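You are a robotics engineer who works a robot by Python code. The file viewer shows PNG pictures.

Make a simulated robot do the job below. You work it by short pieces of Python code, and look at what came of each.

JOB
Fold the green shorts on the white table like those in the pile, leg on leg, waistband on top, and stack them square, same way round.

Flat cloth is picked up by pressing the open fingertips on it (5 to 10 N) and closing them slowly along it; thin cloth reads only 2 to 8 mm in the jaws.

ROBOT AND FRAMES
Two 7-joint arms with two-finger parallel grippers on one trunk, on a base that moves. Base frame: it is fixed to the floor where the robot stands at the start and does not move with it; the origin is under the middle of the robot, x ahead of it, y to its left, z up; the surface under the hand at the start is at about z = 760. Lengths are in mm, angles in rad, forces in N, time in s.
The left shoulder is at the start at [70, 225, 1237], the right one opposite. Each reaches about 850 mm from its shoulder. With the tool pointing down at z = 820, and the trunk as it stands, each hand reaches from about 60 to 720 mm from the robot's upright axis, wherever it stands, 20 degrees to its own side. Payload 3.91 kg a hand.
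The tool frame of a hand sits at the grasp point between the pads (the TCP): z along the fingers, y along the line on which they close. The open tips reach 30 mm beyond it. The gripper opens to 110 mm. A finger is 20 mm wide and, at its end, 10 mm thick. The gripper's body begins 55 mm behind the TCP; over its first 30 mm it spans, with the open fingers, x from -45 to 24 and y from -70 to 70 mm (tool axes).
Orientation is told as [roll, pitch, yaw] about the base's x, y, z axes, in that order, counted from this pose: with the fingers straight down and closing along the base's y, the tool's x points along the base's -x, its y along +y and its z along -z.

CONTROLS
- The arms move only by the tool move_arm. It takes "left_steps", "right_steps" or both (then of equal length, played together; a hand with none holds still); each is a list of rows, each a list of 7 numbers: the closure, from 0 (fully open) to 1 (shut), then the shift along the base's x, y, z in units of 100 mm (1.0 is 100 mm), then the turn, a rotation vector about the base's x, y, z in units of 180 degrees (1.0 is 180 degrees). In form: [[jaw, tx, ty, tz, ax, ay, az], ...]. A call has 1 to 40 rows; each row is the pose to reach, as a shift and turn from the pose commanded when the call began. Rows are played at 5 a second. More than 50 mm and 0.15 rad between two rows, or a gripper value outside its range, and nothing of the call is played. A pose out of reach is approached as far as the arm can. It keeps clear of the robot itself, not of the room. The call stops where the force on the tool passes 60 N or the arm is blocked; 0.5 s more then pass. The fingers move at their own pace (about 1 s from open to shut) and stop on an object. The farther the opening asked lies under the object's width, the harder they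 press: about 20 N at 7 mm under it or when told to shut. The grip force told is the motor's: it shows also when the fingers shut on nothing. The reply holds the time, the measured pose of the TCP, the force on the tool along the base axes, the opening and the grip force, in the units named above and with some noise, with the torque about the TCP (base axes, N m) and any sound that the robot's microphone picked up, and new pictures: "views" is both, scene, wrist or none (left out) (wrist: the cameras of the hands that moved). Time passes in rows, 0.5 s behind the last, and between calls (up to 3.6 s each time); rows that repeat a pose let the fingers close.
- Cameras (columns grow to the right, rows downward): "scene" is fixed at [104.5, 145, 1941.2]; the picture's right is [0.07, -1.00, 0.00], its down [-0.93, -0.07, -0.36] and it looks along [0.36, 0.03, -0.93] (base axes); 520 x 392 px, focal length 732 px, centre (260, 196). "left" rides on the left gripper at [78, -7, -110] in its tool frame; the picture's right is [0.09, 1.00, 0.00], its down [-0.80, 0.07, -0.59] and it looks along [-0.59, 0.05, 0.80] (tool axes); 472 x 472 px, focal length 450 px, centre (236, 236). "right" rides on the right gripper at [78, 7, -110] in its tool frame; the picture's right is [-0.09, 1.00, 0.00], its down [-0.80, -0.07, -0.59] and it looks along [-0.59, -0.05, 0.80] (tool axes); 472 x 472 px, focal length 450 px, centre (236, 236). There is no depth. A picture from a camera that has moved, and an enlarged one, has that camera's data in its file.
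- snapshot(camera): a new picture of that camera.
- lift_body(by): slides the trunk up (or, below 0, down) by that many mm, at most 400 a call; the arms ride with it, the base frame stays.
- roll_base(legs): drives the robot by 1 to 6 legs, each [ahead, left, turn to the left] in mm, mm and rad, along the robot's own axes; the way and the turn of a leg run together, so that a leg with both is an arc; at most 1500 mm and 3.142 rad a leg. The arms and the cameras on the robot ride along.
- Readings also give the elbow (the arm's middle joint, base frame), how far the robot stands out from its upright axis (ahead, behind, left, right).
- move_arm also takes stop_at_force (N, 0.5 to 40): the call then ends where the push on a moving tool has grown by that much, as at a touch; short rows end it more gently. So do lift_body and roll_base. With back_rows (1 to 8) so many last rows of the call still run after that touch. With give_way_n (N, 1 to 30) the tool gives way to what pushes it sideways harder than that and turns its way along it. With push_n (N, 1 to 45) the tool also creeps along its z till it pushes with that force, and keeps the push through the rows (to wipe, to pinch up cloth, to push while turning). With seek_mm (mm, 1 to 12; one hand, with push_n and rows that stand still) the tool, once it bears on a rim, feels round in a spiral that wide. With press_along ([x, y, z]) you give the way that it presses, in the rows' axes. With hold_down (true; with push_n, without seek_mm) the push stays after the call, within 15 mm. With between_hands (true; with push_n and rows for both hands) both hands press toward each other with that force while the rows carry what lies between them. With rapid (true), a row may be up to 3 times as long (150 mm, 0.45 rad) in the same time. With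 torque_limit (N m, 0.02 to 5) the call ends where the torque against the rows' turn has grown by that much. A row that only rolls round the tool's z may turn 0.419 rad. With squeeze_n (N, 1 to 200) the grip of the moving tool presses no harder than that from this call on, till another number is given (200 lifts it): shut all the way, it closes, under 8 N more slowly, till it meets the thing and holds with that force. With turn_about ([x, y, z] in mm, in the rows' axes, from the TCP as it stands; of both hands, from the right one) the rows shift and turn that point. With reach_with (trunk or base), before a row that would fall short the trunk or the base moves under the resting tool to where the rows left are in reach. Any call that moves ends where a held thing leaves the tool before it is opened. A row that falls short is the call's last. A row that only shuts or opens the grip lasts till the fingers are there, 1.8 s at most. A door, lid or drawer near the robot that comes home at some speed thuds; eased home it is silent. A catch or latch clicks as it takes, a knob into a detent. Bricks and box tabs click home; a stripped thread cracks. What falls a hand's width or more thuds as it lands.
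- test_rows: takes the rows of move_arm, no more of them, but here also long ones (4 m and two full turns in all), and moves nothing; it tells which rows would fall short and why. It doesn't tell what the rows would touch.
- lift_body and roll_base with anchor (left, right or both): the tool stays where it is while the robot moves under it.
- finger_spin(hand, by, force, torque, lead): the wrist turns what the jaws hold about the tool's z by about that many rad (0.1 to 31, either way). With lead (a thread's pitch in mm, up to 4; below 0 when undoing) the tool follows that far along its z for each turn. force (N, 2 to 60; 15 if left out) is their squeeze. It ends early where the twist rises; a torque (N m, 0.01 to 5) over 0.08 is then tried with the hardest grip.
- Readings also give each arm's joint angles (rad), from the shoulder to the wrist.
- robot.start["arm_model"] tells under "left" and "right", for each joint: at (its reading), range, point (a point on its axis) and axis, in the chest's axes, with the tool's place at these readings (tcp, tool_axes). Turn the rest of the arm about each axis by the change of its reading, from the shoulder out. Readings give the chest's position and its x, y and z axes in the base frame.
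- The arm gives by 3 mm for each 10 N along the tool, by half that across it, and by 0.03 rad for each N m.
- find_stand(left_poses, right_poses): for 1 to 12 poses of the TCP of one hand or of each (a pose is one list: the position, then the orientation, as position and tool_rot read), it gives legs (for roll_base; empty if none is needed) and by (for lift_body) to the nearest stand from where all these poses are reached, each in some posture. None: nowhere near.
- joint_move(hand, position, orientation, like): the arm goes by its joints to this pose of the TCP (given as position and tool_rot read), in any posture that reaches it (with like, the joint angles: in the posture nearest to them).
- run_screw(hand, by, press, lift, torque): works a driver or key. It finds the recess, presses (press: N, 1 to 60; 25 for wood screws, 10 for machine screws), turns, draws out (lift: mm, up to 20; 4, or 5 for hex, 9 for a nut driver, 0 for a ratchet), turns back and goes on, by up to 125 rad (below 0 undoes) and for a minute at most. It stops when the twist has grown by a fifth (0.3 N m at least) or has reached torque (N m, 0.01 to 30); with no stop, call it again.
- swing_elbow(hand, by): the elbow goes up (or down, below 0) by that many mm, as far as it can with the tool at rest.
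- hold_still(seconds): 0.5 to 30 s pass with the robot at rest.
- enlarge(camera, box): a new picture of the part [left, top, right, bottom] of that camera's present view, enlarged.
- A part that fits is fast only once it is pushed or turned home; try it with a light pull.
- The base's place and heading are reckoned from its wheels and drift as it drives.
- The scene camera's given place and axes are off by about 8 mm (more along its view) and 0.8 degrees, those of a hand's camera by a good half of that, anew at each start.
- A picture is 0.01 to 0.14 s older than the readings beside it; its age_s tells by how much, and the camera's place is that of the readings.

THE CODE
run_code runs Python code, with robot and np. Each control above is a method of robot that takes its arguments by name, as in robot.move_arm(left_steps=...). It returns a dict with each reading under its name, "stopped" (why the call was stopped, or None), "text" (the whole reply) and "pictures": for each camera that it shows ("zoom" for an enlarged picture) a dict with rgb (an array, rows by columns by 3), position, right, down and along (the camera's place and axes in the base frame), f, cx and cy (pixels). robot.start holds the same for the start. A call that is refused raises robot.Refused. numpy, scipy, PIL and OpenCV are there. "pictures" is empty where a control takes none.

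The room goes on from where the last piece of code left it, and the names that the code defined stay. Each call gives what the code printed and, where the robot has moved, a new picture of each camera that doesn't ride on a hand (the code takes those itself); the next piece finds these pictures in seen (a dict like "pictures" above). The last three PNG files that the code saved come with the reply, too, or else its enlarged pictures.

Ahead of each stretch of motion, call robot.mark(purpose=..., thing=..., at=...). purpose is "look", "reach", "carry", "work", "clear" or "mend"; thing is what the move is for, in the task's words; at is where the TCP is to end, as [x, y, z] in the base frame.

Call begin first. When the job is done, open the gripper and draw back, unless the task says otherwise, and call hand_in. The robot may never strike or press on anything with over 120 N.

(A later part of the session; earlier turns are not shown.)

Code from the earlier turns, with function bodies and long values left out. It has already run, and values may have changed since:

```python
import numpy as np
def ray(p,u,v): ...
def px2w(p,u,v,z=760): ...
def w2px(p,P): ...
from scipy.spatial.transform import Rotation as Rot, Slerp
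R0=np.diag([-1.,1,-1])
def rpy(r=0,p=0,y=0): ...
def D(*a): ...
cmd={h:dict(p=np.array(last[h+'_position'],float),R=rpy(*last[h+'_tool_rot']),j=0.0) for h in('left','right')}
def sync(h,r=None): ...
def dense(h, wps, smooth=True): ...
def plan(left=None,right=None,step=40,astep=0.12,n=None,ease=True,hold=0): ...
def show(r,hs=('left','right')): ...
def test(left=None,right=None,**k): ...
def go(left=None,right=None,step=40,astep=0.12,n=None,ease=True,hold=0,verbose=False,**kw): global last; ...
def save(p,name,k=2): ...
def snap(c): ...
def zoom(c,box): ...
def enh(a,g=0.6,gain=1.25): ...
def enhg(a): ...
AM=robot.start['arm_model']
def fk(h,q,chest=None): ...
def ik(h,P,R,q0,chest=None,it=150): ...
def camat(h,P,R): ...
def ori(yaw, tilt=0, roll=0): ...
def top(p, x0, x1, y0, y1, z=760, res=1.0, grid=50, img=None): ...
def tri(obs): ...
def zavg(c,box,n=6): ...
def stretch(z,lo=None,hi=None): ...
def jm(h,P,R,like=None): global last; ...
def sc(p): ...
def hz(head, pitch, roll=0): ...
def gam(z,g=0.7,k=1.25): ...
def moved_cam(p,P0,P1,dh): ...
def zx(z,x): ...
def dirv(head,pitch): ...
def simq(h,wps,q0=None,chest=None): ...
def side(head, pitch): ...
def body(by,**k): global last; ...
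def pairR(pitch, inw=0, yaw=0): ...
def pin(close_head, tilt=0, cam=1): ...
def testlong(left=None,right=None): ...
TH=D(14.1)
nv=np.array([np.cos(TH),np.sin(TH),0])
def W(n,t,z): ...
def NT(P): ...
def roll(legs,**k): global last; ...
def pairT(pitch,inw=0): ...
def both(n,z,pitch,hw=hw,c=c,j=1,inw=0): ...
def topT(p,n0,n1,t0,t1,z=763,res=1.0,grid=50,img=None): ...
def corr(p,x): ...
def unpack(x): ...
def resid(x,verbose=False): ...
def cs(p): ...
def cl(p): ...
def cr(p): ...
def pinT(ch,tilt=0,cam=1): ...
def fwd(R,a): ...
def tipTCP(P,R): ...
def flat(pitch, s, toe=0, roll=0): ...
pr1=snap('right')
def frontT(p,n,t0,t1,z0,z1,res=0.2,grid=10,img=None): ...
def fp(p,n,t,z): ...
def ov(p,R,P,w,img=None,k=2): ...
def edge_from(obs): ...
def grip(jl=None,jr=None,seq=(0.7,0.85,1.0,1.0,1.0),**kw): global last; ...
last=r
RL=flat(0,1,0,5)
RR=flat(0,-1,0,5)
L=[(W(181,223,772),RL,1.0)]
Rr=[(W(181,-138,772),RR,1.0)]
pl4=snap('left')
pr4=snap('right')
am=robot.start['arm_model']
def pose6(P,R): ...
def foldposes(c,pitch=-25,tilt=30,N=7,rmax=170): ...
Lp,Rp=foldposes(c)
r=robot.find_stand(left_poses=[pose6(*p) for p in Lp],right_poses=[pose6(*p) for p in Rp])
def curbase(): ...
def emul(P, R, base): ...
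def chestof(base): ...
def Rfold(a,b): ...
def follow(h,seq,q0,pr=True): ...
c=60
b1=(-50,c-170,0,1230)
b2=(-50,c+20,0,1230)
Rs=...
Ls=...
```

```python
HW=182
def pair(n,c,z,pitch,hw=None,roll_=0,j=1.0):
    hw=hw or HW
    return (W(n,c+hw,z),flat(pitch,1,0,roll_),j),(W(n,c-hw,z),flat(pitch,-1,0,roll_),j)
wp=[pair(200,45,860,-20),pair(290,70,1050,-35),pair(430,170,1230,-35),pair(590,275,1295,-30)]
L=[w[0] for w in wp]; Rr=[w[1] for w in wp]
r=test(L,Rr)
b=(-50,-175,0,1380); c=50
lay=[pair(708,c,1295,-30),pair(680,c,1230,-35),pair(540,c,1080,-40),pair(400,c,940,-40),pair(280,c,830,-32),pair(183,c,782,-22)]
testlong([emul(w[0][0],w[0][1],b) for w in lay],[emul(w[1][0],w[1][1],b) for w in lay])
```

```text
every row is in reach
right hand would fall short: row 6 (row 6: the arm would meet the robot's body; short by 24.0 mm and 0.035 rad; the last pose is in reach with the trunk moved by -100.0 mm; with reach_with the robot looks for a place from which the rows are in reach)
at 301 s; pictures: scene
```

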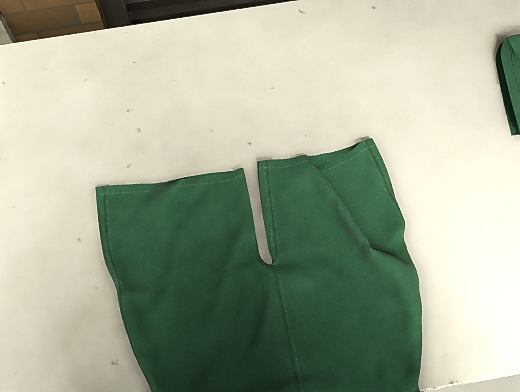

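```python
b0=(-168,57,0,1230)
testlong([emul(w[0][0],w[0][1],b0) for w in wp],[emul(w[1][0],w[1][1],b0) for w in wp])
b=(-50,-175,0,1230); c=50
testlong([emul(w[0][0],w[0][1],b) for w in lay],[emul(w[1][0],w[1][1],b) for w in lay])
def Rfi(a,bend): return Rot.from_rotvec(-nv*D(a))*flat(bend,-1,0,180)   # right hand, camera inward
print(np.round(NT((Rfi(0,0).as_matrix()@R0)[:,0]),2),np.round(NT((Rfi(90,0).as_matrix()@R0)[:,0]),2))
b2=(-50,c+10,0,1230)
Rs=[(W(181,c-182,775),Rfi(0,-20),b),(W(181,c-165,845),Rfi(35,-5),b),(W(181,c-118,905),Rfi(75,15),b),(W(181,c+118,905),Rfi(75,15),b2),(W(181,c+165,850),Rfi(130,25),b2),(W(181,c+182,790),Rfi(175,25),b2)]
Ls=[(W(620,c-280,790),pinT(90,33),b),(W(620,c-230,930),pinT(90,35),b),(W(620,c-118,1025),pinT(90,35),b),(W(620,c+118,1025),pinT(90,35),b2),(W(620,c+230,930),pinT(90,33),b2),(W(620,c+295,795),pinT(90,30),b2)]
follow('right',Rs,[-0.6,0.2,-1.1,1.7,1.1,0,1.6]); follow('left',Ls,[0.9,0.5,-1.5,1.0,0,0,-1])
pre=[emul(W(150,c-182,775),flat(-20,-1,0,a),b) for a in (0,-90)]
testlong(None,pre+[emul(*x) for x in Rs])
testlong([emul(W(400,200,950),pinT(90,30),b)]+[emul(*x) for x in Ls],None)
```

```text
left hand would fall short: row 2 (row 2: joint 4 at its end (1 is at the shoulder); short by 60.0 mm and 0.07 rad; another posture of the arm reaches the last pose; with reach_with the robot looks for a place from which the rows are in reach)
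right hand would fall short: row 5, 6 (row 5: the arm would meet the robot's body; short by 149.0 mm and 0.122 rad; the last pose is in reach with the trunk moved by 50.0 mm; with reach_with the robot looks for a place from which the rows are in reach)
[0. 1. 0.] [ 0.  0. -1.]
   right [ 181. -132.  775.] (-50, -175, 0, 1230) [-0.63 -0.   -1.08  1.56  1.09  0.28  1.58] 0.0 0.0 el [-102. -208.  982.]
   right [ 181. -115.  845.] (-50, -175, 0, 1230) [-0.68 -0.08 -1.09  1.54  1.11  0.62  0.92] 0.0 0.0 el [-113. -184.  993.]
   right [181. -68. 905.] (-50, -175, 0, 1230) [-0.53  0.11 -1.3   1.72  0.98  0.52  0.07] 0.0 0.0 el [ -80. -239.  968.]
   right [181. 168. 905.] (-50, 60, 0, 1230) [-0.54  0.1  -1.28  1.72  0.96  0.53  0.06] 0.0 0.0 el [ -83. -237.  970.]
   right [181. 215. 850.] (-50, 60, 0, 1230) [-0.47  0.01 -1.33  1.65  0.99  0.13 -0.87] 0.0 0.0 el [ -65. -210.  960.]
   right [181. 232. 790.] (-50, 60, 0, 1230) [-0.53 -0.35 -1.21  1.2   1.19  0.22 -1.5 ] 0.0 0.0 el [ -65. -107.  988.]
   left [ 620. -230.  790.] (-50, -175, 0, 1230) [ 1.07 -0.17 -1.38  0.51 -0.6  -0.68 -1.38] 0.1 0.0 el [ 325.  153. 1095.]
   left [ 620. -180.  930.] (-50, -175, 0, 1230) [ 1.16  0.13 -1.13  1.05 -1.03 -0.92 -1.16] 0.0 0.0 el [ 345.  243. 1119.]
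   left [ 620.  -68. 1025.] (-50, -175, 0, 1230) [ 1.38  0.43 -1.21  1.3  -1.31 -0.66 -0.93] 0.0 0.0 el [ 343.  332. 1186.]
   left [ 620.  168. 1025.] (-50, 60, 0, 1230) [ 1.52  0.46 -1.44  1.33 -1.23 -0.51 -0.83] 0.0 0.0 el [ 344.  338. 1221.]
   left [620. 280. 930.] (-50, 60, 0, 1230) [ 1.34  0.7  -1.46  1.34 -0.98 -0.46 -1.11] 0.0 0.0 el [ 302.  402. 1178.]
   left [620. 345. 795.] (-50, 60, 0, 1230) [ 1.1   0.67 -1.45  1.04 -0.7  -0.35 -1.41] 0.0 0.0 el [ 288.  394. 1121.]
right hand would fall short: row 1, 2, 3, 4, 5, 6, 7, 8 (row 1: the arm would meet the robot's body; short by 90.0 mm and 0.105 rad; no clear posture reaches the last pose from here; it does with the base -71.0 mm ahead and 71.0 to the left; it does with the tool turned by [0.07, 0.367, 0.367] rad about the base axes; with reach_with the robot looks for a place from which the rows are in reach)
every row is in reach
at 301 s; pictures: scene
```

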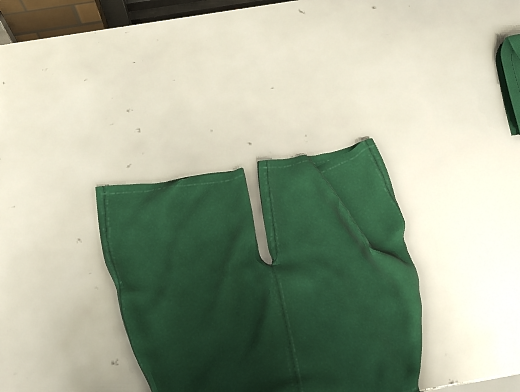

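```python
print('foot',NT(px2w(cr(pr1),423/2,495/2,0)).round())
b=None
def seqs(dh,nr,tr,cz,S=0,c=50,tilt=25,lean=0):
    b1=(nr,tr,dh,cz); b2=(nr,tr+S,dh,cz)
    A=[0,30,60,90,120,150,180]
    if dh<0:
        near=[(W(181,c-182*np.cos(D(a)),775+165*np.sin(D(a))+a/180*12),Rfi(a*175/180,-15+30*a/180),b1 if a<=90 else b2) for a in A]
    else:
        near=[(W(181,c-182*np.cos(D(a)),775+165*np.sin(D(a))+a/180*12),Rfi(a*175/180,-15+30*a/180),b1 if a<=90 else b2) for a in A]
    far=[(W(615,c-280*np.cos(D(a)),790+255*np.sin(D(a))),Rot.from_rotvec(nv*D(lean*a/180))*pinT(90,tilt),b1 if a<=90 else b2) for a in A]
    return near,far
for dh,nr,tr,cz in [(-90,110,380,1200),(-80,120,360,1200),(-100,100,390,1200)]:
    near,far=seqs(dh,nr,tr,cz)
    print('==',dh,nr,tr,cz)
    follow('right',near,[0.3,0.5,-1.5,1.5,0.5,0,1.2]); follow('left',far,[0.9,0.5,-1.5,1.0,0,0,-1])
    testlong([emul(*x) for x in far],[emul(*x) for x in near])
```

```text
foot [926. 561.   0.]
== -90 110 380 1200
   right [ 181. -132.  775.] (110, 380, -90, 1200) [ 0.77  0.31 -1.22  0.94 -0.69  0.64  1.92] 0.0 0.0 el [-299. -276.  997.]
   right [ 181. -108.  860.] (110, 380, -90, 1200) [ 0.65  0.51 -1.09  1.41 -0.55  0.48  1.61] 0.0 0.0 el [-358. -237.  991.]
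   right [181. -41. 922.] (110, 380, -90, 1200) [ 0.55  0.68 -1.08  1.77 -0.39  0.42  1.23] 0.0 0.0 el [-402. -202.  997.]
   right [181.  50. 946.] (110, 380, -90, 1200) [ 0.47  0.82 -1.16  2.04 -0.3   0.38  0.71] 0.0 0.0 el [-434. -172. 1010.]
   right [181. 141. 926.] (110, 380, -90, 1200) [ 0.38  0.9  -1.27  2.18 -0.29  0.31  0.06] 0.0 0.0 el [-450. -146. 1015.]
   right [181. 208. 868.] (110, 380, -90, 1200) [ 0.25  0.9  -1.37  2.16 -0.28  0.21 -0.64] 0.0 0.0 el [-450. -120. 1005.]
   right [181. 232. 787.] (110, 380, -90, 1200) [ 0.12  0.83 -1.42  2.01 -0.18  0.15 -1.31] 0.0 0.0 el [-435.  -97.  985.]
   left [ 615. -230.  790.] (110, 380, -90, 1200) [ 1.1   0.52 -0.81  0.34 -0.99 -0.97 -0.65] 0.0 0.0 el [ 361. -311. 1094.]
   left [ 615. -192.  918.] (110, 380, -90, 1200) [ 0.79  0.42  0.28  0.99 -1.29 -1.88 -0.81] 0.1 0.0 el [ 352. -273. 1025.]
   left [ 615.  -90. 1011.] (110, 380, -90, 1200) [ 0.4   0.51  0.26  1.77 -0.1  -1.99 -1.92] 27.7 0.15 el [ 374. -185.  970.]
   left [ 615.   50. 1045.] (110, 380, -90, 1200) [ 0.12  0.46  0.6   2.24 -0.06 -1.99 -2.17] 68.4 0.36 el [ 367. -114.  941.]
   left [ 615.  190. 1011.] (110, 380, -90, 1200) [-0.11  0.04  1.07  2.49 -0.18 -1.99 -2.49] 36.8 0.12 el [253. -45. 902.]
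   left [615. 292. 918.] (110, 380, -90, 1200) [ 0.6  -0.26  2.08  2.49 -1.13 -1.75 -2.66] 18.6 0.05 el [ 164. -225.  952.]
   left [615. 330. 790.] (110, 380, -90, 1200) [-0.81 -0.33  1.19  2.26 -0.87 -1.05 -1.69] 0.0 0.0 el [144. 137. 994.]
left hand would fall short: row 3, 4, 5, 6, 7 (row 3: joint 6 at its end (1 is at the shoulder); short by 55.0 mm and 0.0 rad; another posture of the arm reaches the last pose; with reach_with the robot looks for a place from which the rows are in reach)
== -80 120 360 1200
   right [ 181. -132.  775.] (120, 360, -80, 1200) [ 0.59  0.63 -1.11  1.28 -0.53  0.57  2.03] 0.0 0.0 el [-345. -278.  994.]
   right [ 181. -108.  860.] (120, 360, -80, 1200) [ 0.46  0.8  -1.    1.66 -0.37  0.45  1.69] 0.0 0.0 el [-393. -247. 1006.]
   right [181. -41. 922.] (120, 360, -80, 1200) [ 0.35  0.96 -1.    1.98 -0.19  0.4   1.26] 0.0 0.0 el [-431. -219. 1029.]
   right [181.  50. 946.] (120, 360, -80, 1200) [ 0.26  1.08 -1.09  2.21 -0.09  0.38  0.69] 0.0 0.0 el [-455. -198. 1050.]
   right [181. 141. 926.] (120, 360, -80, 1200) [ 0.16  1.11 -1.22  2.31 -0.09  0.32 -0.02] 0.0 0.0 el [-464. -180. 1054.]
   right [181. 208. 868.] (120, 360, -80, 1200) [ 0.03  1.06 -1.33  2.25 -0.08  0.23 -0.75] 0.0 0.0 el [-458. -159. 1036.]
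   right [181. 232. 787.] (120, 360, -80, 1200) [-0.06  0.94 -1.39  2.07  0.02  0.18 -1.38] 0.0 0.0 el [-440. -138. 1007.]
   left [ 615. -230.  790.] (120, 360, -80, 1200) [ 1.07  0.31 -0.64  0.37 -0.74 -1.17 -0.94] 0.0 0.0 el [ 357. -270. 1077.]
   left [ 615. -192.  918.] (120, 360, -80, 1200) [ 0.82  0.3   0.01  1.04 -0.96 -1.82 -1.03] 0.0 0.0 el [ 359. -230. 1020.]
   left [ 615.  -90. 1011.] (120, 360, -80, 1200) [ 0.53  0.42  0.01  1.73 -0.09 -1.99 -1.88] 28.5 0.15 el [ 380. -159.  975.]
   left [ 615.   50. 1045.] (120, 360, -80, 1200) [ 0.24  0.44  0.3   2.22 -0.05 -1.99 -2.1 ] 73.2 0.39 el [379. -86. 945.]
   left [ 615.  190. 1011.] (120, 360, -80, 1200) [-0.16  0.12  0.77  2.49 -0.11 -1.99 -2.38] 43.3 0.13 el [276.  15. 906.]
   left [615. 292. 918.] (120, 360, -80, 1200) [-0.43 -0.38  1.01  2.49  0.07 -1.65 -2.83] 45.6 0.11 el [118.  64. 937.]
   left [615. 330. 790.] (120, 360, -80, 1200) [-0.87 -0.23  0.96  2.31 -0.72 -1.1  -1.76] 0.0 0.0 el [ 142.  179. 1000.]
left hand would fall short: row 3, 4, 5, 6, 7 (row 3: joint 6 at its end (1 is at the shoulder); short by 56.0 mm and 0.0 rad; another posture of the arm reaches the last pose; with reach_with the robot looks for a place from which the rows are in reach)
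== -100 100 390 1200
   right [ 181. -132.  775.] (100, 390, -100, 1200) [ 0.94 -0.07 -1.49  0.51 -0.64  0.87  1.96] 0.1 0.0 el [-236. -271. 1026.]
   right [ 181. -108.  860.] (100, 390, -100, 1200) [ 0.81  0.24 -1.24  1.15 -0.59  0.56  1.59] 0.0 0.0 el [-325. -233. 1001.]
   right [181. -41. 922.] (100, 390, -100, 1200) [ 0.72  0.44 -1.23  1.57 -0.46  0.46  1.22] 0.0 0.0 el [-376. -194.  995.]
   right [181.  50. 946.] (100, 390, -100, 1200) [ 0.65  0.59 -1.29  1.87 -0.38  0.41  0.74] 0.0 0.0 el [-412. -160.  997.]
   right [181. 141. 926.] (100, 390, -100, 1200) [ 0.57  0.69 -1.39  2.04 -0.38  0.34  0.12] 0.0 0.0 el [-432. -129.  997.]
   right [181. 208. 868.] (100, 390, -100, 1200) [ 0.44  0.72 -1.48  2.06 -0.39  0.22 -0.57] 0.0 0.0 el [-434.  -96.  986.]
   right [181. 232. 787.] (100, 390, -100, 1200) [ 0.29  0.69 -1.51  1.93 -0.32  0.14 -1.25] 0.0 0.0 el [-421.  -67.  967.]
   left [ 615. -230.  790.] (100, 390, -100, 1200) [ 1.09  0.79 -1.09  0.44 -1.17 -0.67 -0.35] 0.0 0.0 el [ 370. -339. 1107.]
   left [ 615. -192.  918.] (100, 390, -100, 1200) [ 1.68  1.08 -1.91  1.04 -1.45 -0.26  0.14] 0.3 0.0 el [ 432. -304. 1212.]
   left [ 615.  -90. 1011.] (100, 390, -100, 1200) [ 2.66  1.34 -2.55  1.6  -1.45 -0.21  0.31] 99.2 0.36 el [ 485. -204. 1263.]
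   left [ 615.   50. 1045.] (100, 390, -100, 1200) [ 0.51  2.26 -0.66  2.15 -1.39  0.07  0.4 ] 0.1 0.0 el [ 457.  -71. 1366.]
   left [ 615.  190. 1011.] (100, 390, -100, 1200) [ 1.14  2.55 -1.22  2.47 -1.42 -0.12  0.16] 8.1 0.02 el [ 426.   74. 1307.]
   left [615. 292. 918.] (100, 390, -100, 1200) [-0.43  2.52 -1.68  2.49  0.44 -0.37  0.12] 1.0 0.0 el [ 378. -230. 1414.]
   left [615. 330. 790.] (100, 390, -100, 1200) [-0.36  1.96 -1.65  2.22  0.42 -0.66  0.05] 0.0 0.0 el [ 483. -185. 1291.]
left hand would fall short: row 3, 4, 5, 6, 7 (row 3: joint 6 at its end (1 is at the shoulder); short by 52.0 mm and 0.0 rad; another posture of the arm reaches the last pose; with reach_with the robot looks for a place from which the rows are in reach)
right hand would fall short: row 1 (row 1: the arm would meet the robot's body; short by 164.0 mm and 1.134 rad; another posture of the arm reaches the last pose; with reach_with the robot looks for a place from which the rows are in reach)
at 301 s; pictures: scene
```

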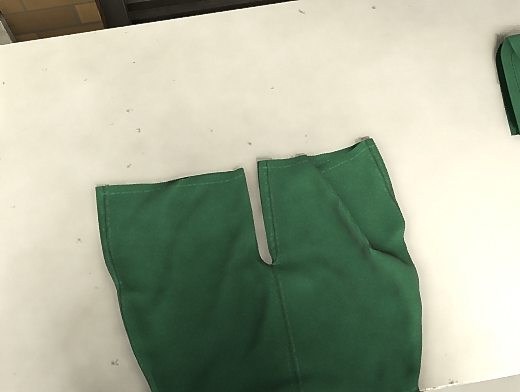

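```python
def seqs(dh,nr,tr,cz,S=0,c=0,tilt=28,lean=(0,20,40,50,50,48,45)):
    b1=(nr,tr,dh,cz); b2=(nr,tr+S,dh,cz)
    A=[0,30,60,90,120,150,180]
    near=[(W(181,c-182*np.cos(D(a)),775+165*np.sin(D(a))+a/180*12),Rfi(a*175/180,-15+30*a/180),b1 if a<=90 else b2) for a in A]
    far=[(W(610,c-280*np.cos(D(a)),790+255*np.sin(D(a))),Rot.from_rotvec(-nv*D(le))*pinT(90,tilt*(1-0.6*a/180)),b1 if a<=90 else b2) for a,le in zip(A,lean)]
    return near,far
print(NT((seqs(-90,0,0,0)[1][-1][1].as_matrix()@R0)[:,2]).round(2))
for dh,nr,tr,cz in [(-90,70,310,1200),(-90,70,300,1240),(-82,70,290,1220),(-90,90,320,1220)]:
    near,far=seqs(dh,nr,tr,cz)
    print('==',dh,nr,tr,cz)
    print(follow('right',near,[0.3,0.5,-1.5,1.5,0.5,0,1.2],False)); follow('left',far,[0.9,0.5,-1.5,1.0,0,0,-1])
    pre=[emul(W(150,-182,800),flat(-15,-1,0,a),near[0][2]) for a in (-60,-120)]
    testlong([emul(W(500,0,950),pinT(90,20),near[0][2])]+[emul(*x) for x in far],None)
    testlong(None,pre+[emul(*x) for x in near])
```

```text
[ 0.19 -0.69 -0.69]
== -90 70 310 1200
(array([ 0.1 ,  0.71, -1.47,  1.97, -0.14,  0.06, -1.35]), np.float64(0.01111507674140598))
   left [ 610. -280.  790.] (70, 310, -90, 1200) [ 1.11  0.61 -1.    0.4  -1.06 -0.85 -0.52] 0.0 0.0 el [ 380. -301. 1097.]
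   left [ 610. -242.  918.] (70, 310, -90, 1200) [ 1.03  1.17 -0.99  1.35 -1.28 -0.68  0.06] 0.0 0.0 el [ 493. -186. 1143.]
   left [ 610. -140. 1011.] (70, 310, -90, 1200) [ 0.83  1.87 -0.97  2.05 -0.83 -0.44  0.31] 0.0 0.0 el [ 514.  -19. 1259.]
   left [ 610.   -0. 1045.] (70, 310, -90, 1200) [ 1.18  2.54 -1.46  2.41 -0.39 -0.19  0.04] 0.1 0.0 el [ 410.  151. 1292.]
   left [ 610.  140. 1011.] (70, 310, -90, 1200) [-0.04  2.54 -1.96  2.38  1.16  0.05 -0.02] 0.1 0.0 el [ 407.  -67. 1439.]
   left [610. 242. 918.] (70, 310, -90, 1200) [ 0.38  2.22 -2.46  2.11  1.21  0.18 -0.25] 0.1 0.0 el [ 469.   12. 1354.]
   left [610. 280. 790.] (70, 310, -90, 1200) [-0.7   1.53 -1.67  1.66  1.45 -0.2  -0.14] 40.1 0.15 el [ 522.  -44. 1177.]
left hand would fall short: row 2, 3, 6, 7, 8 (row 2: joint 1, 2 at its end (1 is at the shoulder); short by 97.0 mm and 0.035 rad; another posture of the arm reaches the last pose; with reach_with the robot looks for a place from which the rows are in reach)
right hand would fall short: row 9 (row 9: the arm would meet the other arm; short by 5.0 mm and 0.035 rad; the last pose is in reach with the trunk moved by -50.0 mm; with reach_with the robot looks for a place from which the rows are in reach)
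== -90 70 300 1240
(array([ 0.09,  0.66, -1.49,  1.83, -0.12,  0.14, -1.39]), np.float64(0.008981013260342148))
   left [ 610. -280.  790.] (70, 300, -90, 1240) [ 1.03  0.58 -0.95  0.37 -0.94 -0.84 -0.61] 0.0 0.0 el [ 375. -295. 1118.]
   left [ 610. -242.  918.] (70, 300, -90, 1240) [ 0.85  1.16 -0.87  1.37 -1.17 -0.72  0.01] 0.0 0.0 el [ 493. -174. 1163.]
   left [ 610. -140. 1011.] (70, 300, -90, 1240) [ 0.6   1.92 -0.94  2.07 -0.61 -0.46  0.31] 0.0 0.0 el [ 510.  -27. 1320.]
   left [ 610.   -0. 1045.] (70, 300, -90, 1240) [ 0.71  2.51 -1.53  2.4   0.12 -0.23  0.05] 0.1 0.0 el [ 416.   84. 1415.]
   left [ 610.  140. 1011.] (70, 300, -90, 1240) [ 0.11  2.41 -2.03  2.33  1.1   0.02 -0.13] 0.0 0.0 el [ 436.  -34. 1450.]
   left [610. 242. 918.] (70, 300, -90, 1240) [ 0.46  2.03 -2.55  2.    1.32  0.09 -0.26] 16.5 0.04 el [ 497.    3. 1344.]
   left [610. 280. 790.] (70, 300, -90, 1240) [-0.83  1.4  -1.45  1.53  1.45 -0.18 -0.12] 16.0 0.06 el [ 516.  -17. 1192.]
left hand would fall short: row 5, 6, 7, 8 (row 5: the arm would meet the robot's body; short by 116.0 mm and 0.14 rad; another posture of the arm reaches the last pose; with reach_with the robot looks for a place from which the rows are in reach)
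right hand would fall short: row 9 (row 9: the arm would meet the other arm; short by 46.0 mm and 0.297 rad; the last pose is in reach with the trunk moved by -100.0 mm; with reach_with the robot looks for a place from which the rows are in reach)
== -82 70 290 1220
(array([-0.02,  0.74, -1.46,  1.94,  0.02,  0.11, -1.41]), np.float64(0.013544531809424144))
   left [ 610. -280.  790.] (70, 290, -82, 1220) [ 1.06  0.43 -0.8   0.36 -0.81 -1.03 -0.83] 0.0 0.0 el [ 375. -267. 1096.]
   left [ 610. -242.  918.] (70, 290, -82, 1220) [ 0.83  0.89 -0.62  1.28 -1.28 -0.95 -0.17] 0.0 0.0 el [ 475. -159. 1100.]
   left [ 610. -140. 1011.] (70, 290, -82, 1220) [ 0.22  1.73 -0.38  2.02 -0.81 -0.49  0.29] 0.0 0.0 el [ 526.   -2. 1265.]
   left [ 610.   -0. 1045.] (70, 290, -82, 1220) [ 0.79  2.38 -1.31  2.41 -0.12 -0.25  0.11] 0.1 0.0 el [ 428.  137. 1368.]
   left [ 610.  140. 1011.] (70, 290, -82, 1220) [ 0.16  2.54 -1.81  2.41  0.87  0.04 -0.12] 0.1 0.0 el [ 407.   35. 1454.]
   left [610. 242. 918.] (70, 290, -82, 1220) [ 0.21  2.12 -2.21  2.12  1.2   0.13 -0.29] 0.0 0.0 el [ 486.   44. 1358.]
   left [610. 280. 790.] (70, 290, -82, 1220) [-0.29  1.59 -1.88  1.68  1.41 -0.11 -0.2 ] 0.0 0.0 el [ 526.   17. 1209.]
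left hand would fall short: row 1, 2, 5, 6, 7, 8 (row 1: joint 6 at its end (1 is at the shoulder); short by 14.0 mm and 0.052 rad; another posture of the arm reaches the last pose; with reach_with the robot looks for a place from which the rows are in reach)
right hand would fall short: row 9 (row 9: the arm would meet the other arm; short by 4.0 mm and 0.017 rad; the last pose is in reach with the trunk moved by -50.0 mm; with reach_with the robot looks for a place from which the rows are in reach)
== -90 90 320 1220
(array([ 0.12,  0.75, -1.46,  1.92, -0.15,  0.14, -1.34]), np.float64(0.008669835218936143))
   left [ 610. -280.  790.] (90, 320, -90, 1220) [ 1.06  0.54 -0.86  0.35 -0.93 -0.95 -0.66] 0.0 0.0 el [ 364. -304. 1103.]
   left [ 610. -242.  918.] (90, 320, -90, 1220) [ 0.89  1.08 -0.81  1.33 -1.28 -0.79  0.02] 0.0 0.0 el [ 481. -196. 1135.]
   left [ 610. -140. 1011.] (90, 320, -90, 1220) [ 0.56  1.85 -0.78  2.06 -0.77 -0.49  0.38] 0.0 0.0 el [ 515.  -42. 1286.]
   left [ 610.   -0. 1045.] (90, 320, -90, 1220) [ 0.91  2.5  -1.44  2.45 -0.16 -0.28  0.1 ] 0.1 0.0 el [ 419.  113. 1361.]
   left [ 610.  140. 1011.] (90, 320, -90, 1220) [ 0.02  2.5  -1.95  2.44  1.11 -0.01 -0.11] 0.1 0.0 el [ 417.  -54. 1450.]
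   left [610. 242. 918.] (90, 320, -90, 1220) [ 0.36  2.11 -2.47  2.14  1.28  0.1  -0.32] 0.1 0.0 el [ 486.   -1. 1350.]
   left [610. 280. 790.] (90, 320, -90, 1220) [-0.71  1.49 -1.57  1.69  1.45 -0.21 -0.2 ] 24.1 0.09 el [ 521.  -37. 1188.]
left hand would fall short: row 1, 2, 5, 6, 7, 8 (row 1: joint 6 at its end (1 is at the shoulder); short by 17.0 mm and 0.052 rad; another posture of the arm reaches the last pose; with reach_with the robot looks for a place from which the rows are in reach)
every row is in reach
at 301 s; pictures: scene
```

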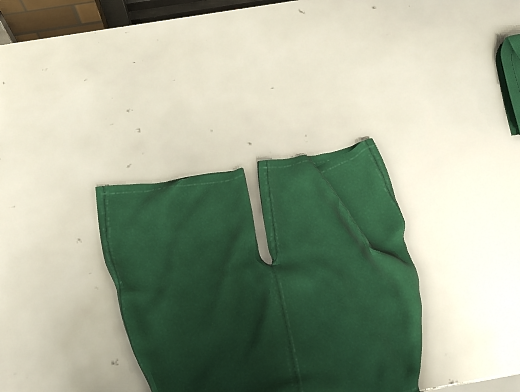

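```python
def seq2(dh,nr,tr,cz,S,c=0,tilt=30,nh=610):
    b1=(nr,tr,dh,cz); b2=(nr,tr+S,dh,cz)
    def arc(r,h0,r0):
        a1=np.degrees(np.arccos(S/2/r0)); return [0,a1/2,a1,180-a1,180-a1/2,180]
    An=arc(182,0,178); Af=arc(280,0,272)
    bs=[b1]*3+[b2]*3
    rolls=[0,35,75,75,130,175]; bends=[-15,-5,5,5,12,15]
    near=[(W(181,c-182*np.cos(D(a)),775+168*np.sin(D(a))+a/180*12),Rfi(ro,be),b) for a,ro,be,b in zip(An,rolls,bends,bs)]
    far=[(W(nh,c-280*np.cos(D(a)),790+255*np.sin(D(a))),Rot.from_rotvec(-nv*D(le))*pinT(90,tilt*k),b) for a,le,k,b in zip(Af,[0,12,25,25,35,40],[1,1,1,1,0.8,0.6],bs)]
    return near,far
for dh,nr,tr,cz,S in [(-45,20,100,1220,240),(-55,40,150,1220,200),(-65,50,200,1220,160),(-45,0,80,1220,240)]:
    near,far=seq2(dh,nr,tr,cz,S)
    print('==',dh,nr,tr,cz,S)
    print(follow('right',near,[0.3,0.5,-1.5,1.5,0.5,0,1.2],False)); follow('left',far,[0.9,0.5,-1.5,1.0,0,0,-1])
    pre=[emul(W(150,-182,800),flat(-15,-1,0,a),near[0][2]) for a in (-60,-120)]
    preL=[emul(W(500,0,950),pinT(90,20),near[0][2]),emul(W(600,-200,900),pinT(90,30),near[0][2])]
    testlong(preL+[emul(*x) for x in far],pre+[emul(*x) for x in near])
```

```text
== -45 20 100 1220 240
(array([-0.16,  0.81, -1.44,  1.96,  0.67,  0.12, -1.26]), np.float64(0.01567355906571459))
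   left [ 610. -280.  790.] (20, 100, -45, 1220) [ 1.08  0.05 -1.12  0.5  -0.81 -0.99 -0.88] 0.0 0.0 el [ 393.  -82. 1088.]
   left [ 610. -238.  925.] (20, 100, -45, 1220) [ 0.99  0.37 -0.78  1.2  -1.35 -1.16 -0.45] 0.1 0.0 el [ 446.    3. 1078.]
   left [ 610. -124. 1019.] (20, 100, -45, 1220) [ 1.35  1.   -1.23  1.87 -1.33 -0.62  0.05] 0.1 0.0 el [ 500.  157. 1188.]
   left [ 610.  124. 1019.] (20, 340, -45, 1220) [ 1.55  1.04 -1.49  1.91 -1.25 -0.55  0.09] 0.0 0.0 el [ 500.  167. 1219.]
   left [610. 238. 925.] (20, 340, -45, 1220) [ 1.11  1.56 -1.48  2.1  -0.53 -0.39 -0.36] 0.0 0.0 el [ 432.  308. 1213.]
   left [610. 280. 790.] (20, 340, -45, 1220) [ 0.7   1.46 -1.52  1.81 -0.02 -0.13 -0.58] 0.0 0.0 el [ 439.  296. 1181.]
every row is in reach
== -55 40 150 1220 200
(array([-0.09,  0.84, -1.43,  1.97,  0.48,  0.13, -1.25]), np.float64(0.016254703677245266))
   left [ 610. -280.  790.] (40, 150, -55, 1220) [ 1.08  0.16 -1.08  0.53 -0.89 -1.   -0.74] 0.0 0.0 el [ 399. -129. 1088.]
   left [ 610. -232.  933.] (40, 150, -55, 1220) [ 1.22  0.57 -1.16  1.27 -1.44 -0.87 -0.04] 0.1 0.0 el [ 484.  -46. 1138.]
   left [ 610. -103. 1027.] (40, 150, -55, 1220) [ 1.53  1.18 -1.43  2.01 -1.36 -0.57  0.24] 0.0 0.0 el [ 518.  121. 1218.]
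   left [ 610.  103. 1027.] (40, 350, -55, 1220) [ 1.68  1.2  -1.6   2.03 -1.32 -0.54  0.26] 0.0 0.0 el [ 516.  127. 1234.]
   left [610. 232. 933.] (40, 350, -55, 1220) [ 1.19  1.83 -1.62  2.25 -0.46 -0.42 -0.32] 0.0 0.0 el [ 431.  288. 1242.]
   left [610. 280. 790.] (40, 350, -55, 1220) [ 0.64  1.64 -1.69  1.92  0.22 -0.17 -0.52] 0.0 0.0 el [ 465.  249. 1221.]
left hand would fall short: row 1, 2, 7, 8 (row 1: joint 6 at its end (1 is at the shoulder); short by 8.0 mm and 0.035 rad; another posture of the arm reaches the last pose; with reach_with the robot looks for a place from which the rows are in reach)
== -65 50 200 1220 160
(array([ 0.01,  0.83, -1.43,  1.95,  0.27,  0.13, -1.24]), np.float64(0.012317556115095628))
   left [ 610. -280.  790.] (50, 200, -65, 1220) [ 1.08  0.26 -1.04  0.49 -0.91 -0.99 -0.69] 0.0 0.0 el [ 397. -180. 1092.]
   left [ 610. -225.  941.] (50, 200, -65, 1220) [ 1.34  0.73 -1.34  1.32 -1.45 -0.73  0.12] 0.1 0.0 el [ 497.  -96. 1172.]
   left [ 610.  -82. 1034.] (50, 200, -65, 1220) [ 1.56  1.37 -1.44  2.09 -1.42 -0.56  0.33] 0.1 0.0 el [ 527.   84. 1223.]
   left [ 610.   82. 1034.] (50, 360, -65, 1220) [ 1.66  1.38 -1.55  2.1  -1.41 -0.55  0.33] 0.0 0.0 el [ 526.   89. 1228.]
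   left [610. 225. 941.] (50, 360, -65, 1220) [ 1.2   2.1  -1.71  2.35 -0.39 -0.4  -0.33] 0.0 0.0 el [ 419.  263. 1268.]
   left [610. 280. 790.] (50, 360, -65, 1220) [ 0.57  1.76 -1.85  1.97  0.46 -0.19 -0.47] 0.0 0.0 el [ 490.  183. 1251.]
every row is in reach
== -45 0 80 1220 240
(array([-0.15,  0.72, -1.45,  1.92,  0.67,  0.08, -1.3 ]), np.float64(0.014381265777590918))
   left [ 610. -280.  790.] (0, 80, -45, 1220) [ 1.09  0.12 -1.16  0.55 -0.86 -0.93 -0.83] 0.0 0.0 el [ 408.  -68. 1090.]
   left [ 610. -238.  925.] (0, 80, -45, 1220) [ 1.1   0.49 -0.98  1.23 -1.33 -0.98 -0.36] 0.0 0.0 el [ 469.   24. 1107.]
   left [ 610. -124. 1019.] (0, 80, -45, 1220) [ 1.3   1.07 -1.18  1.87 -1.29 -0.59 -0.04] 0.0 0.0 el [ 495.  180. 1186.]
   left [ 610.  124. 1019.] (0, 320, -45, 1220) [ 1.46  1.11 -1.39  1.9  -1.22 -0.54 -0.01] 0.0 0.0 el [ 495.  189. 1209.]
   left [610. 238. 925.] (0, 320, -45, 1220) [ 1.05  1.61 -1.42  2.06 -0.5  -0.31 -0.4 ] 0.0 0.0 el [ 424.  317. 1219.]
   left [610. 280. 790.] (0, 320, -45, 1220) [ 0.67  1.48 -1.49  1.76 -0.03 -0.05 -0.59] 0.0 0.0 el [ 436.  300. 1186.]
every row is in reach
at 301 s; pictures: scene
```

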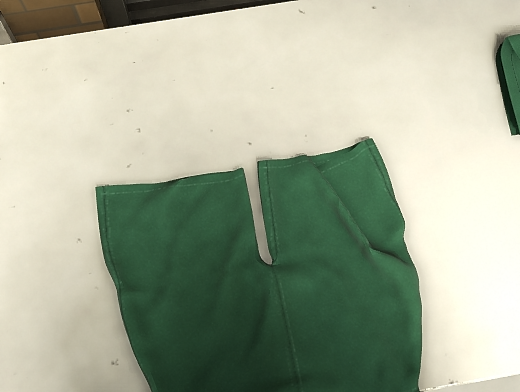

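```python
c=30
wp=[pair(200,44,860,-20),pair(290,48,1050,-35),pair(440,54,1220,-35),pair(600,57,1290,-28)]
L=[w[0] for w in wp]; Rr=[w[1] for w in wp]
r=test(L,Rr)
for b in [(-85,c,0,1380),(-100,c,0,1380)]:
    n0=600+168+b[0]
    lay=[pair(n0,c,1290,-28),pair(n0-25,c,1225,-33),pair(530,c,1075,-40),pair(400,c,945,-40),pair(280,c,830,-32),pair(183,c,782,-22)]
    testlong([(w[0][0],w[0][1]) for w in wp]+[emul(w[0][0],w[0][1],b) for w in lay],[(w[1][0],w[1][1]) for w in wp]+[emul(w[1][0],w[1][1],b) for w in lay])
```

```text
every row is in reach
every row is in reach
every row is in reach
at 301 s; pictures: scene
```

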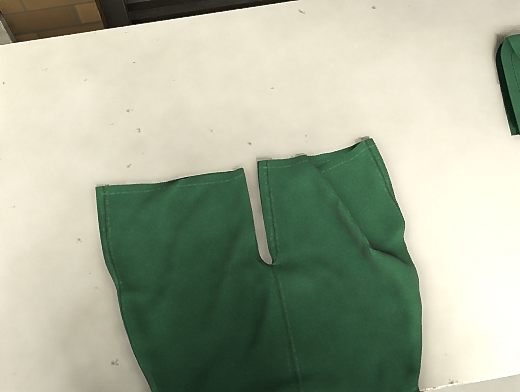

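```python
robot.mark(purpose="mend",thing="green shorts: lift by the waistband to let the pleat fall out",at=W(600,57+182,1290).tolist())
r=go(L,Rr,step=36,hold=2,squeeze_n=200)
pl5=snap('left'); pr5=snap('right')
save(gam(pl5),'l.png',2); save(gam(pr5),'r.png',2)
```

```text
t 306.8 stopped None
  left [525.0, 378.5, 1289.5] [ 61.8   0.1 -76. ] F [2.6, -2.1, -2.8] w 3.5 g 19.2 q [0.808, 0.126, -0.209, 1.433, -0.141, -1.133, -1.208] elb [52.0, 337.0, 1189.0]
  right [612.5, 25.7, 1289.0] [-61.8   0.  104.2] F [-0.3, 2.0, -1.1] w 3.5 g 8.4 q [0.829, 0.18, -0.262, 1.429, -0.244, -1.124, -1.052] elb [183.0, -179.0, 1195.0]
at 308 s; pictures: scene, l.png, r.png
```

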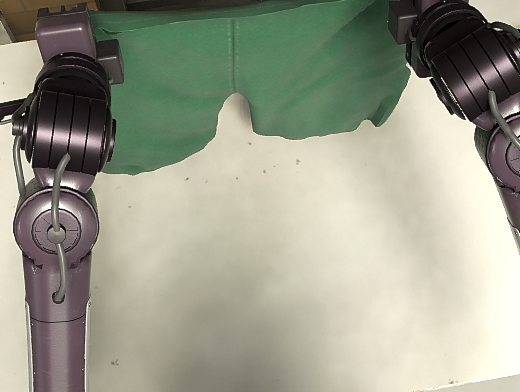

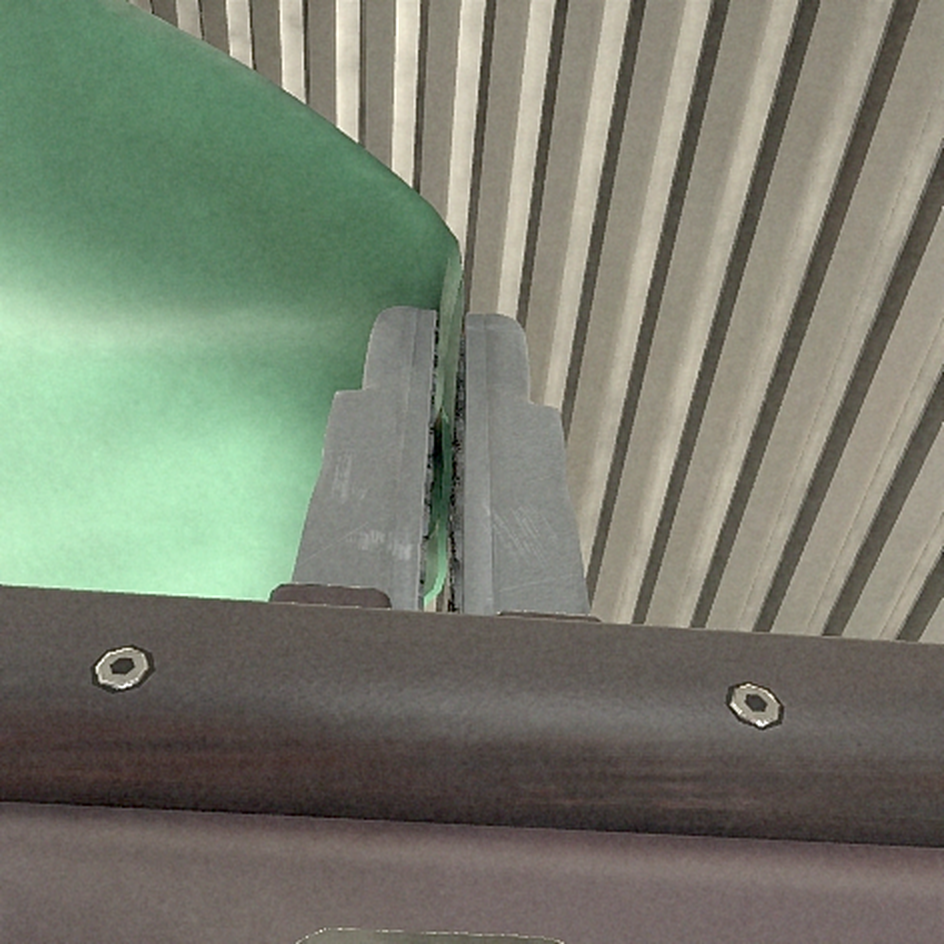

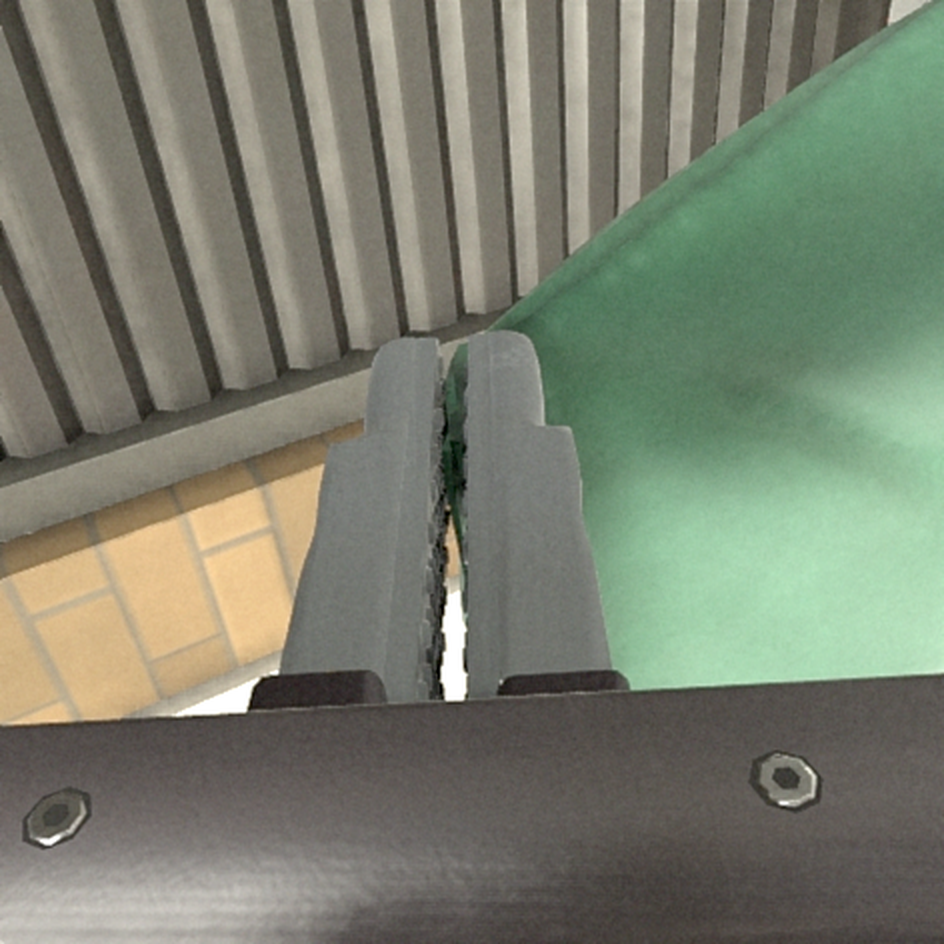

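```python
zs=zavg('scene',[80,0,440,200],4); save(gam(zs,0.8,1.15),'a.png',2)
zs2=zavg('scene',[230,0,430,160],4); save(stretch(zs2),'b.png',2)
```

```text
at 314 s; pictures: a.png, b.png
```

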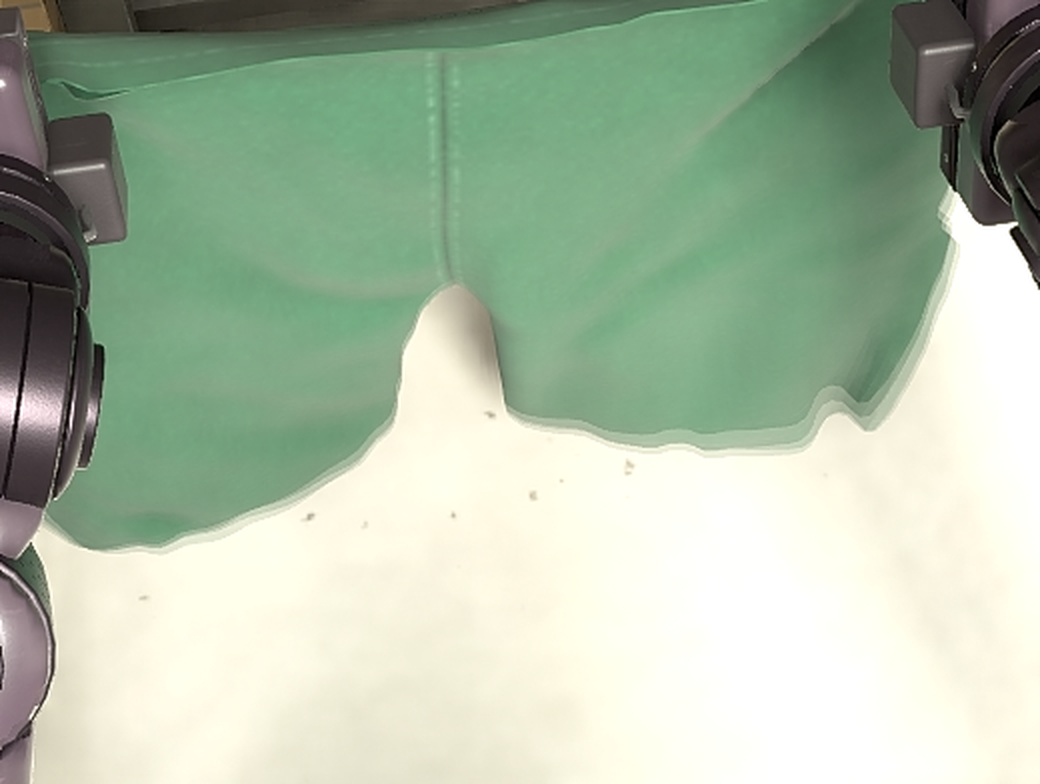

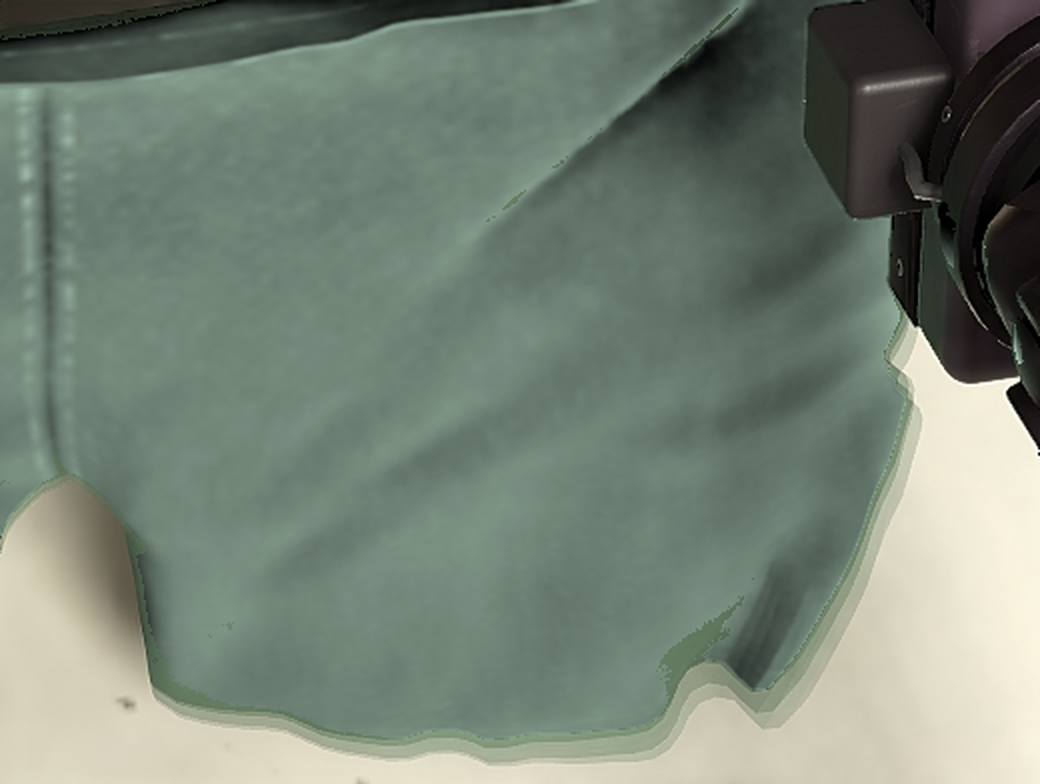

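```python
c=30
robot.mark(purpose="mend",thing="green shorts: lay them flat again, waistband over the near edge",at=W(183,c+182,782).tolist())
r=roll([[85,-27,0]])
n0=(NT(cmd['left']['p'])[0]+NT(cmd['right']['p'])[0])/2; print(NT(cmd['left']['p']),NT(cmd['right']['p']))
lay=[pair(n0-22,c,1228,-32,183),pair(575,c,1155,-38,183),pair(435,c,1000,-40,183),pair(292,c,855,-34,183),pair(225,c,805,-26,183),pair(183,c,783,-20,183)]
L=[w[0] for w in lay]; Rr=[w[1] for w in lay]
r=test(L,Rr,step=28)
```

```text
t 315.8 stopped None
  left [616.2, 370.9, 1289.1] [ 61.8   0.2 -76.1] F [3.6, -2.9, -4.7] w 3.5 g 19.8 q [0.806, 0.126, -0.209, 1.438, -0.141, -1.134, -1.208] elb [142.0, 331.0, 1189.0]
  right [703.5, 18.1, 1289.2] [-61.8   0.  104.1] F [0.0, 2.7, -1.0] w 3.5 g 8.5 q [0.829, 0.18, -0.26, 1.431, -0.244, -1.126, -1.052] elb [273.0, -185.0, 1195.0]
robot [-83.2, 7.6, 0.244] [-78.84  27.64   0.  ] chest [-77.1, 9.5, 1380.7] [800.0, 260.0, 320.0, 340.0]
[ 687.99  209.61 1289.1 ] [ 686.71 -153.83 1289.2 ]
every row is in reach
at 316 s; pictures: scene
```

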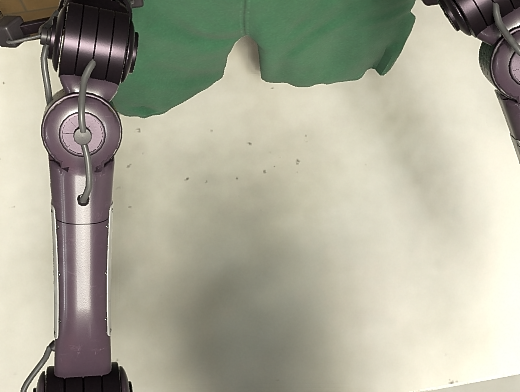

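```python
r=go(L,Rr,step=28,hold=1)
ps=snap('scene'); save(topT(cs(ps),150,800,-380,420,res=1.0),'s.png',1)
pl6=snap('left'); pr6=snap('right')
save(np.hstack([gam(pl6),gam(pr6)]),'l.png',1.5)
```

```text
t 326.4 stopped None
  left [123.6, 250.8, 784.1] [ 70.   0. -76.] F [3.3, -0.2, -1.9] w 3.4 g 19.7 q [-0.559, 0.321, -0.712, 1.302, 0.84, 0.384, -1.038] elb [-228.0, 290.0, 1128.0]
  right [212.3, -103.9, 784.0] [-70.1   0.1 104. ] F [0.9, 2.9, -0.9] w 3.5 g 8.2 q [-0.445, 0.391, -0.941, 1.25, 1.026, 0.265, -0.908] elb [-48.0, -317.0, 1119.0]
at 327 s; pictures: scene, s.png, l.png
```

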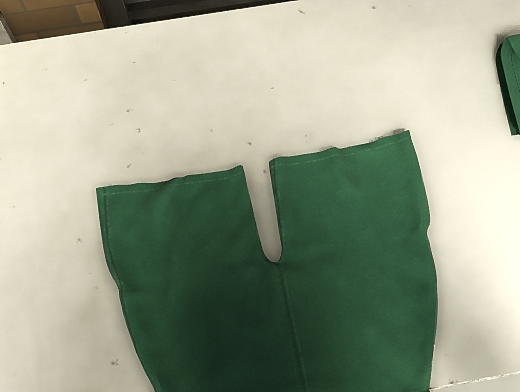

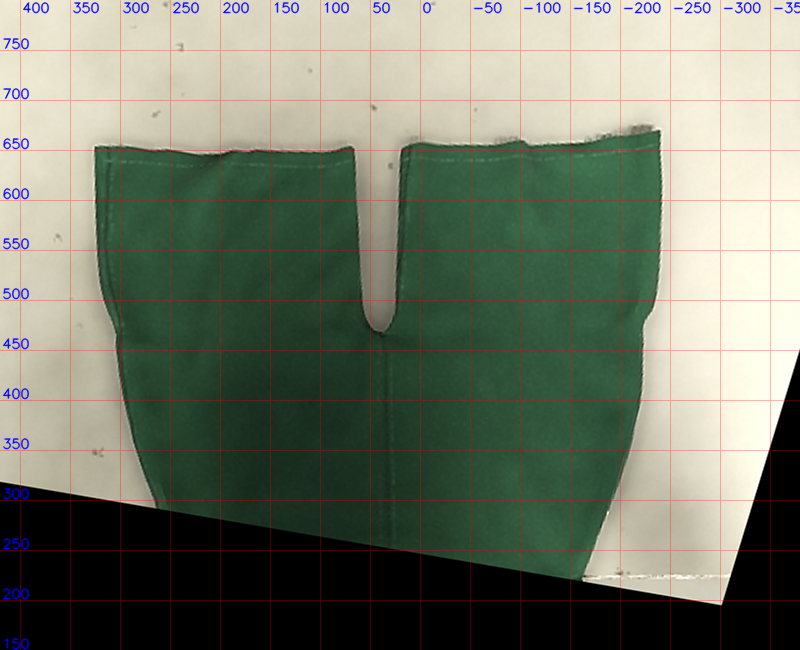

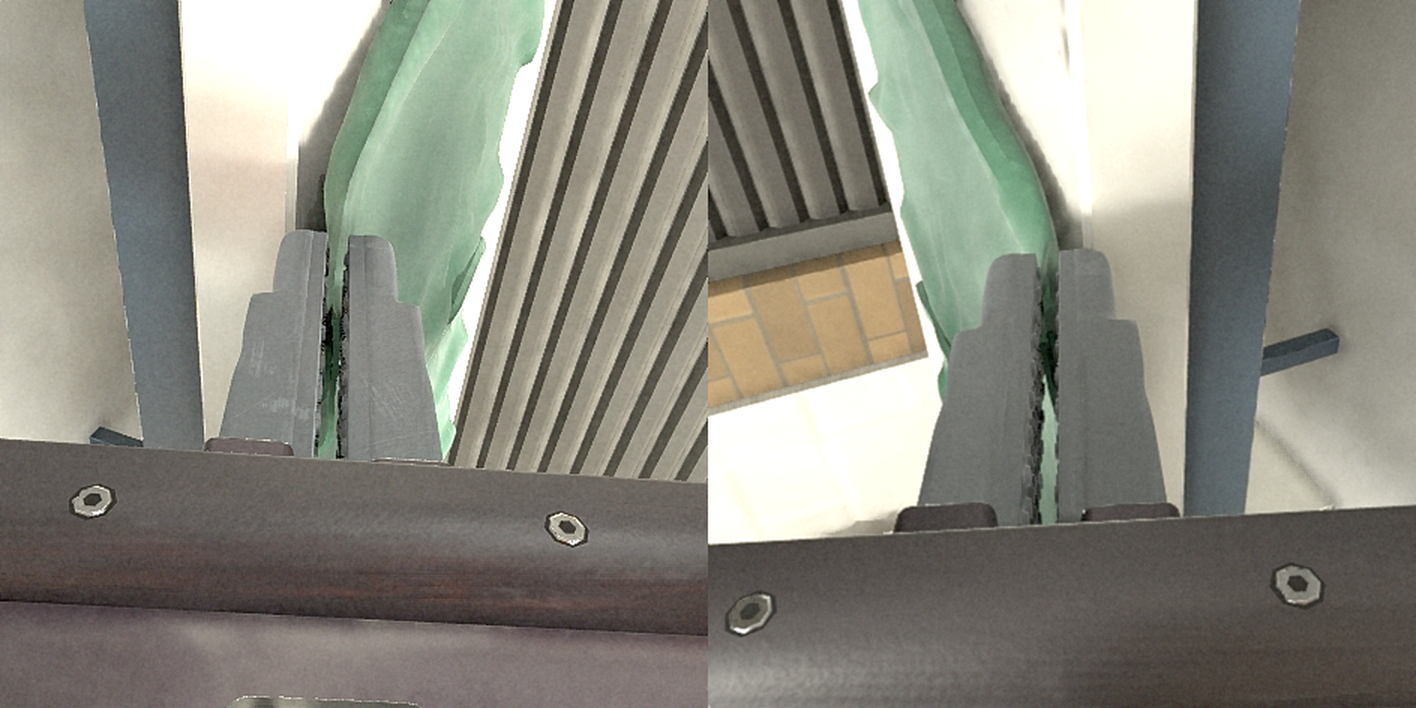

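```python
print('feet',NT(px2w(cl(pl6),93/1.5,440/1.5,0)).round(),NT(px2w(cr(pr6),(1335-708)/1.5,348/1.5,0)).round())
zs=zavg('scene',[80,110,450,392],4); SF=zs
save(topT(cs(zs),200,720,-290,370,res=0.7,img=gam(zs,0.8,1.15)),'s.png',1)
B1=(10,118,-45,1220); S=240; B2=(10,118+S,-45,1220)
ax0=np.array([183,30.]); axd=np.array([467-183,10.]); axd/=np.linalg.norm(axd); axp=np.array([-axd[1],axd[0]])
def mirror(n,t):
    d=np.array([n,t])-ax0; return ax0+d-2*(d@axp)*axp
print('hem corner ->',mirror(670,-240),'pinch ->',mirror(640,-215))
RpL=pinT(90,30)
eL=emul(W(570,-170,900),RpL,B1); eR=emul(W(125,-152,800),Rfi(0,-15),B1)
print(NT(eL[0]),NT(eR[0]))
def sl(Ra,Rb,f): return Slerp([0,1],Rot.concatenate([Ra,Rb]))(f)
RL0_=cmd['left']['R']; RR0_=cmd['right']['R']
L=[(W(178,213,784),RL0_,0.75),(W(138,215,800),RL0_,0.68),(W(170,225,890),sl(RL0_,eL[1],0.3),0.6),(W(340,235,1010),sl(RL0_,eL[1],0.7),0.55),(eL[0],eL[1],0.527)]
Rr=[(W(178,-153,784),RR0_,0.75),(W(138,-155,800),RR0_,0.68),(W(150,-140,860),flat(-18,-1,12,-55),0.65),(W(175,-110,920),flat(-16,-1,30,-120),0.6),(eR[0],eR[1],0.6)]
r=test(L,Rr); print(len(plan(L,Rr,astep=0.14)['left'][0]))
```

```text
feet [ 946. -792.   -0.] [922. 581.   0.]
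hem corner -> [649.8  333.58] pinch -> [621.64 306.54]
[ 521.19  218.72 1060.3 ] [193.16 -82.53 960.3 ]
every row is in reach
25
at 327 s; pictures: scene, s.png
```

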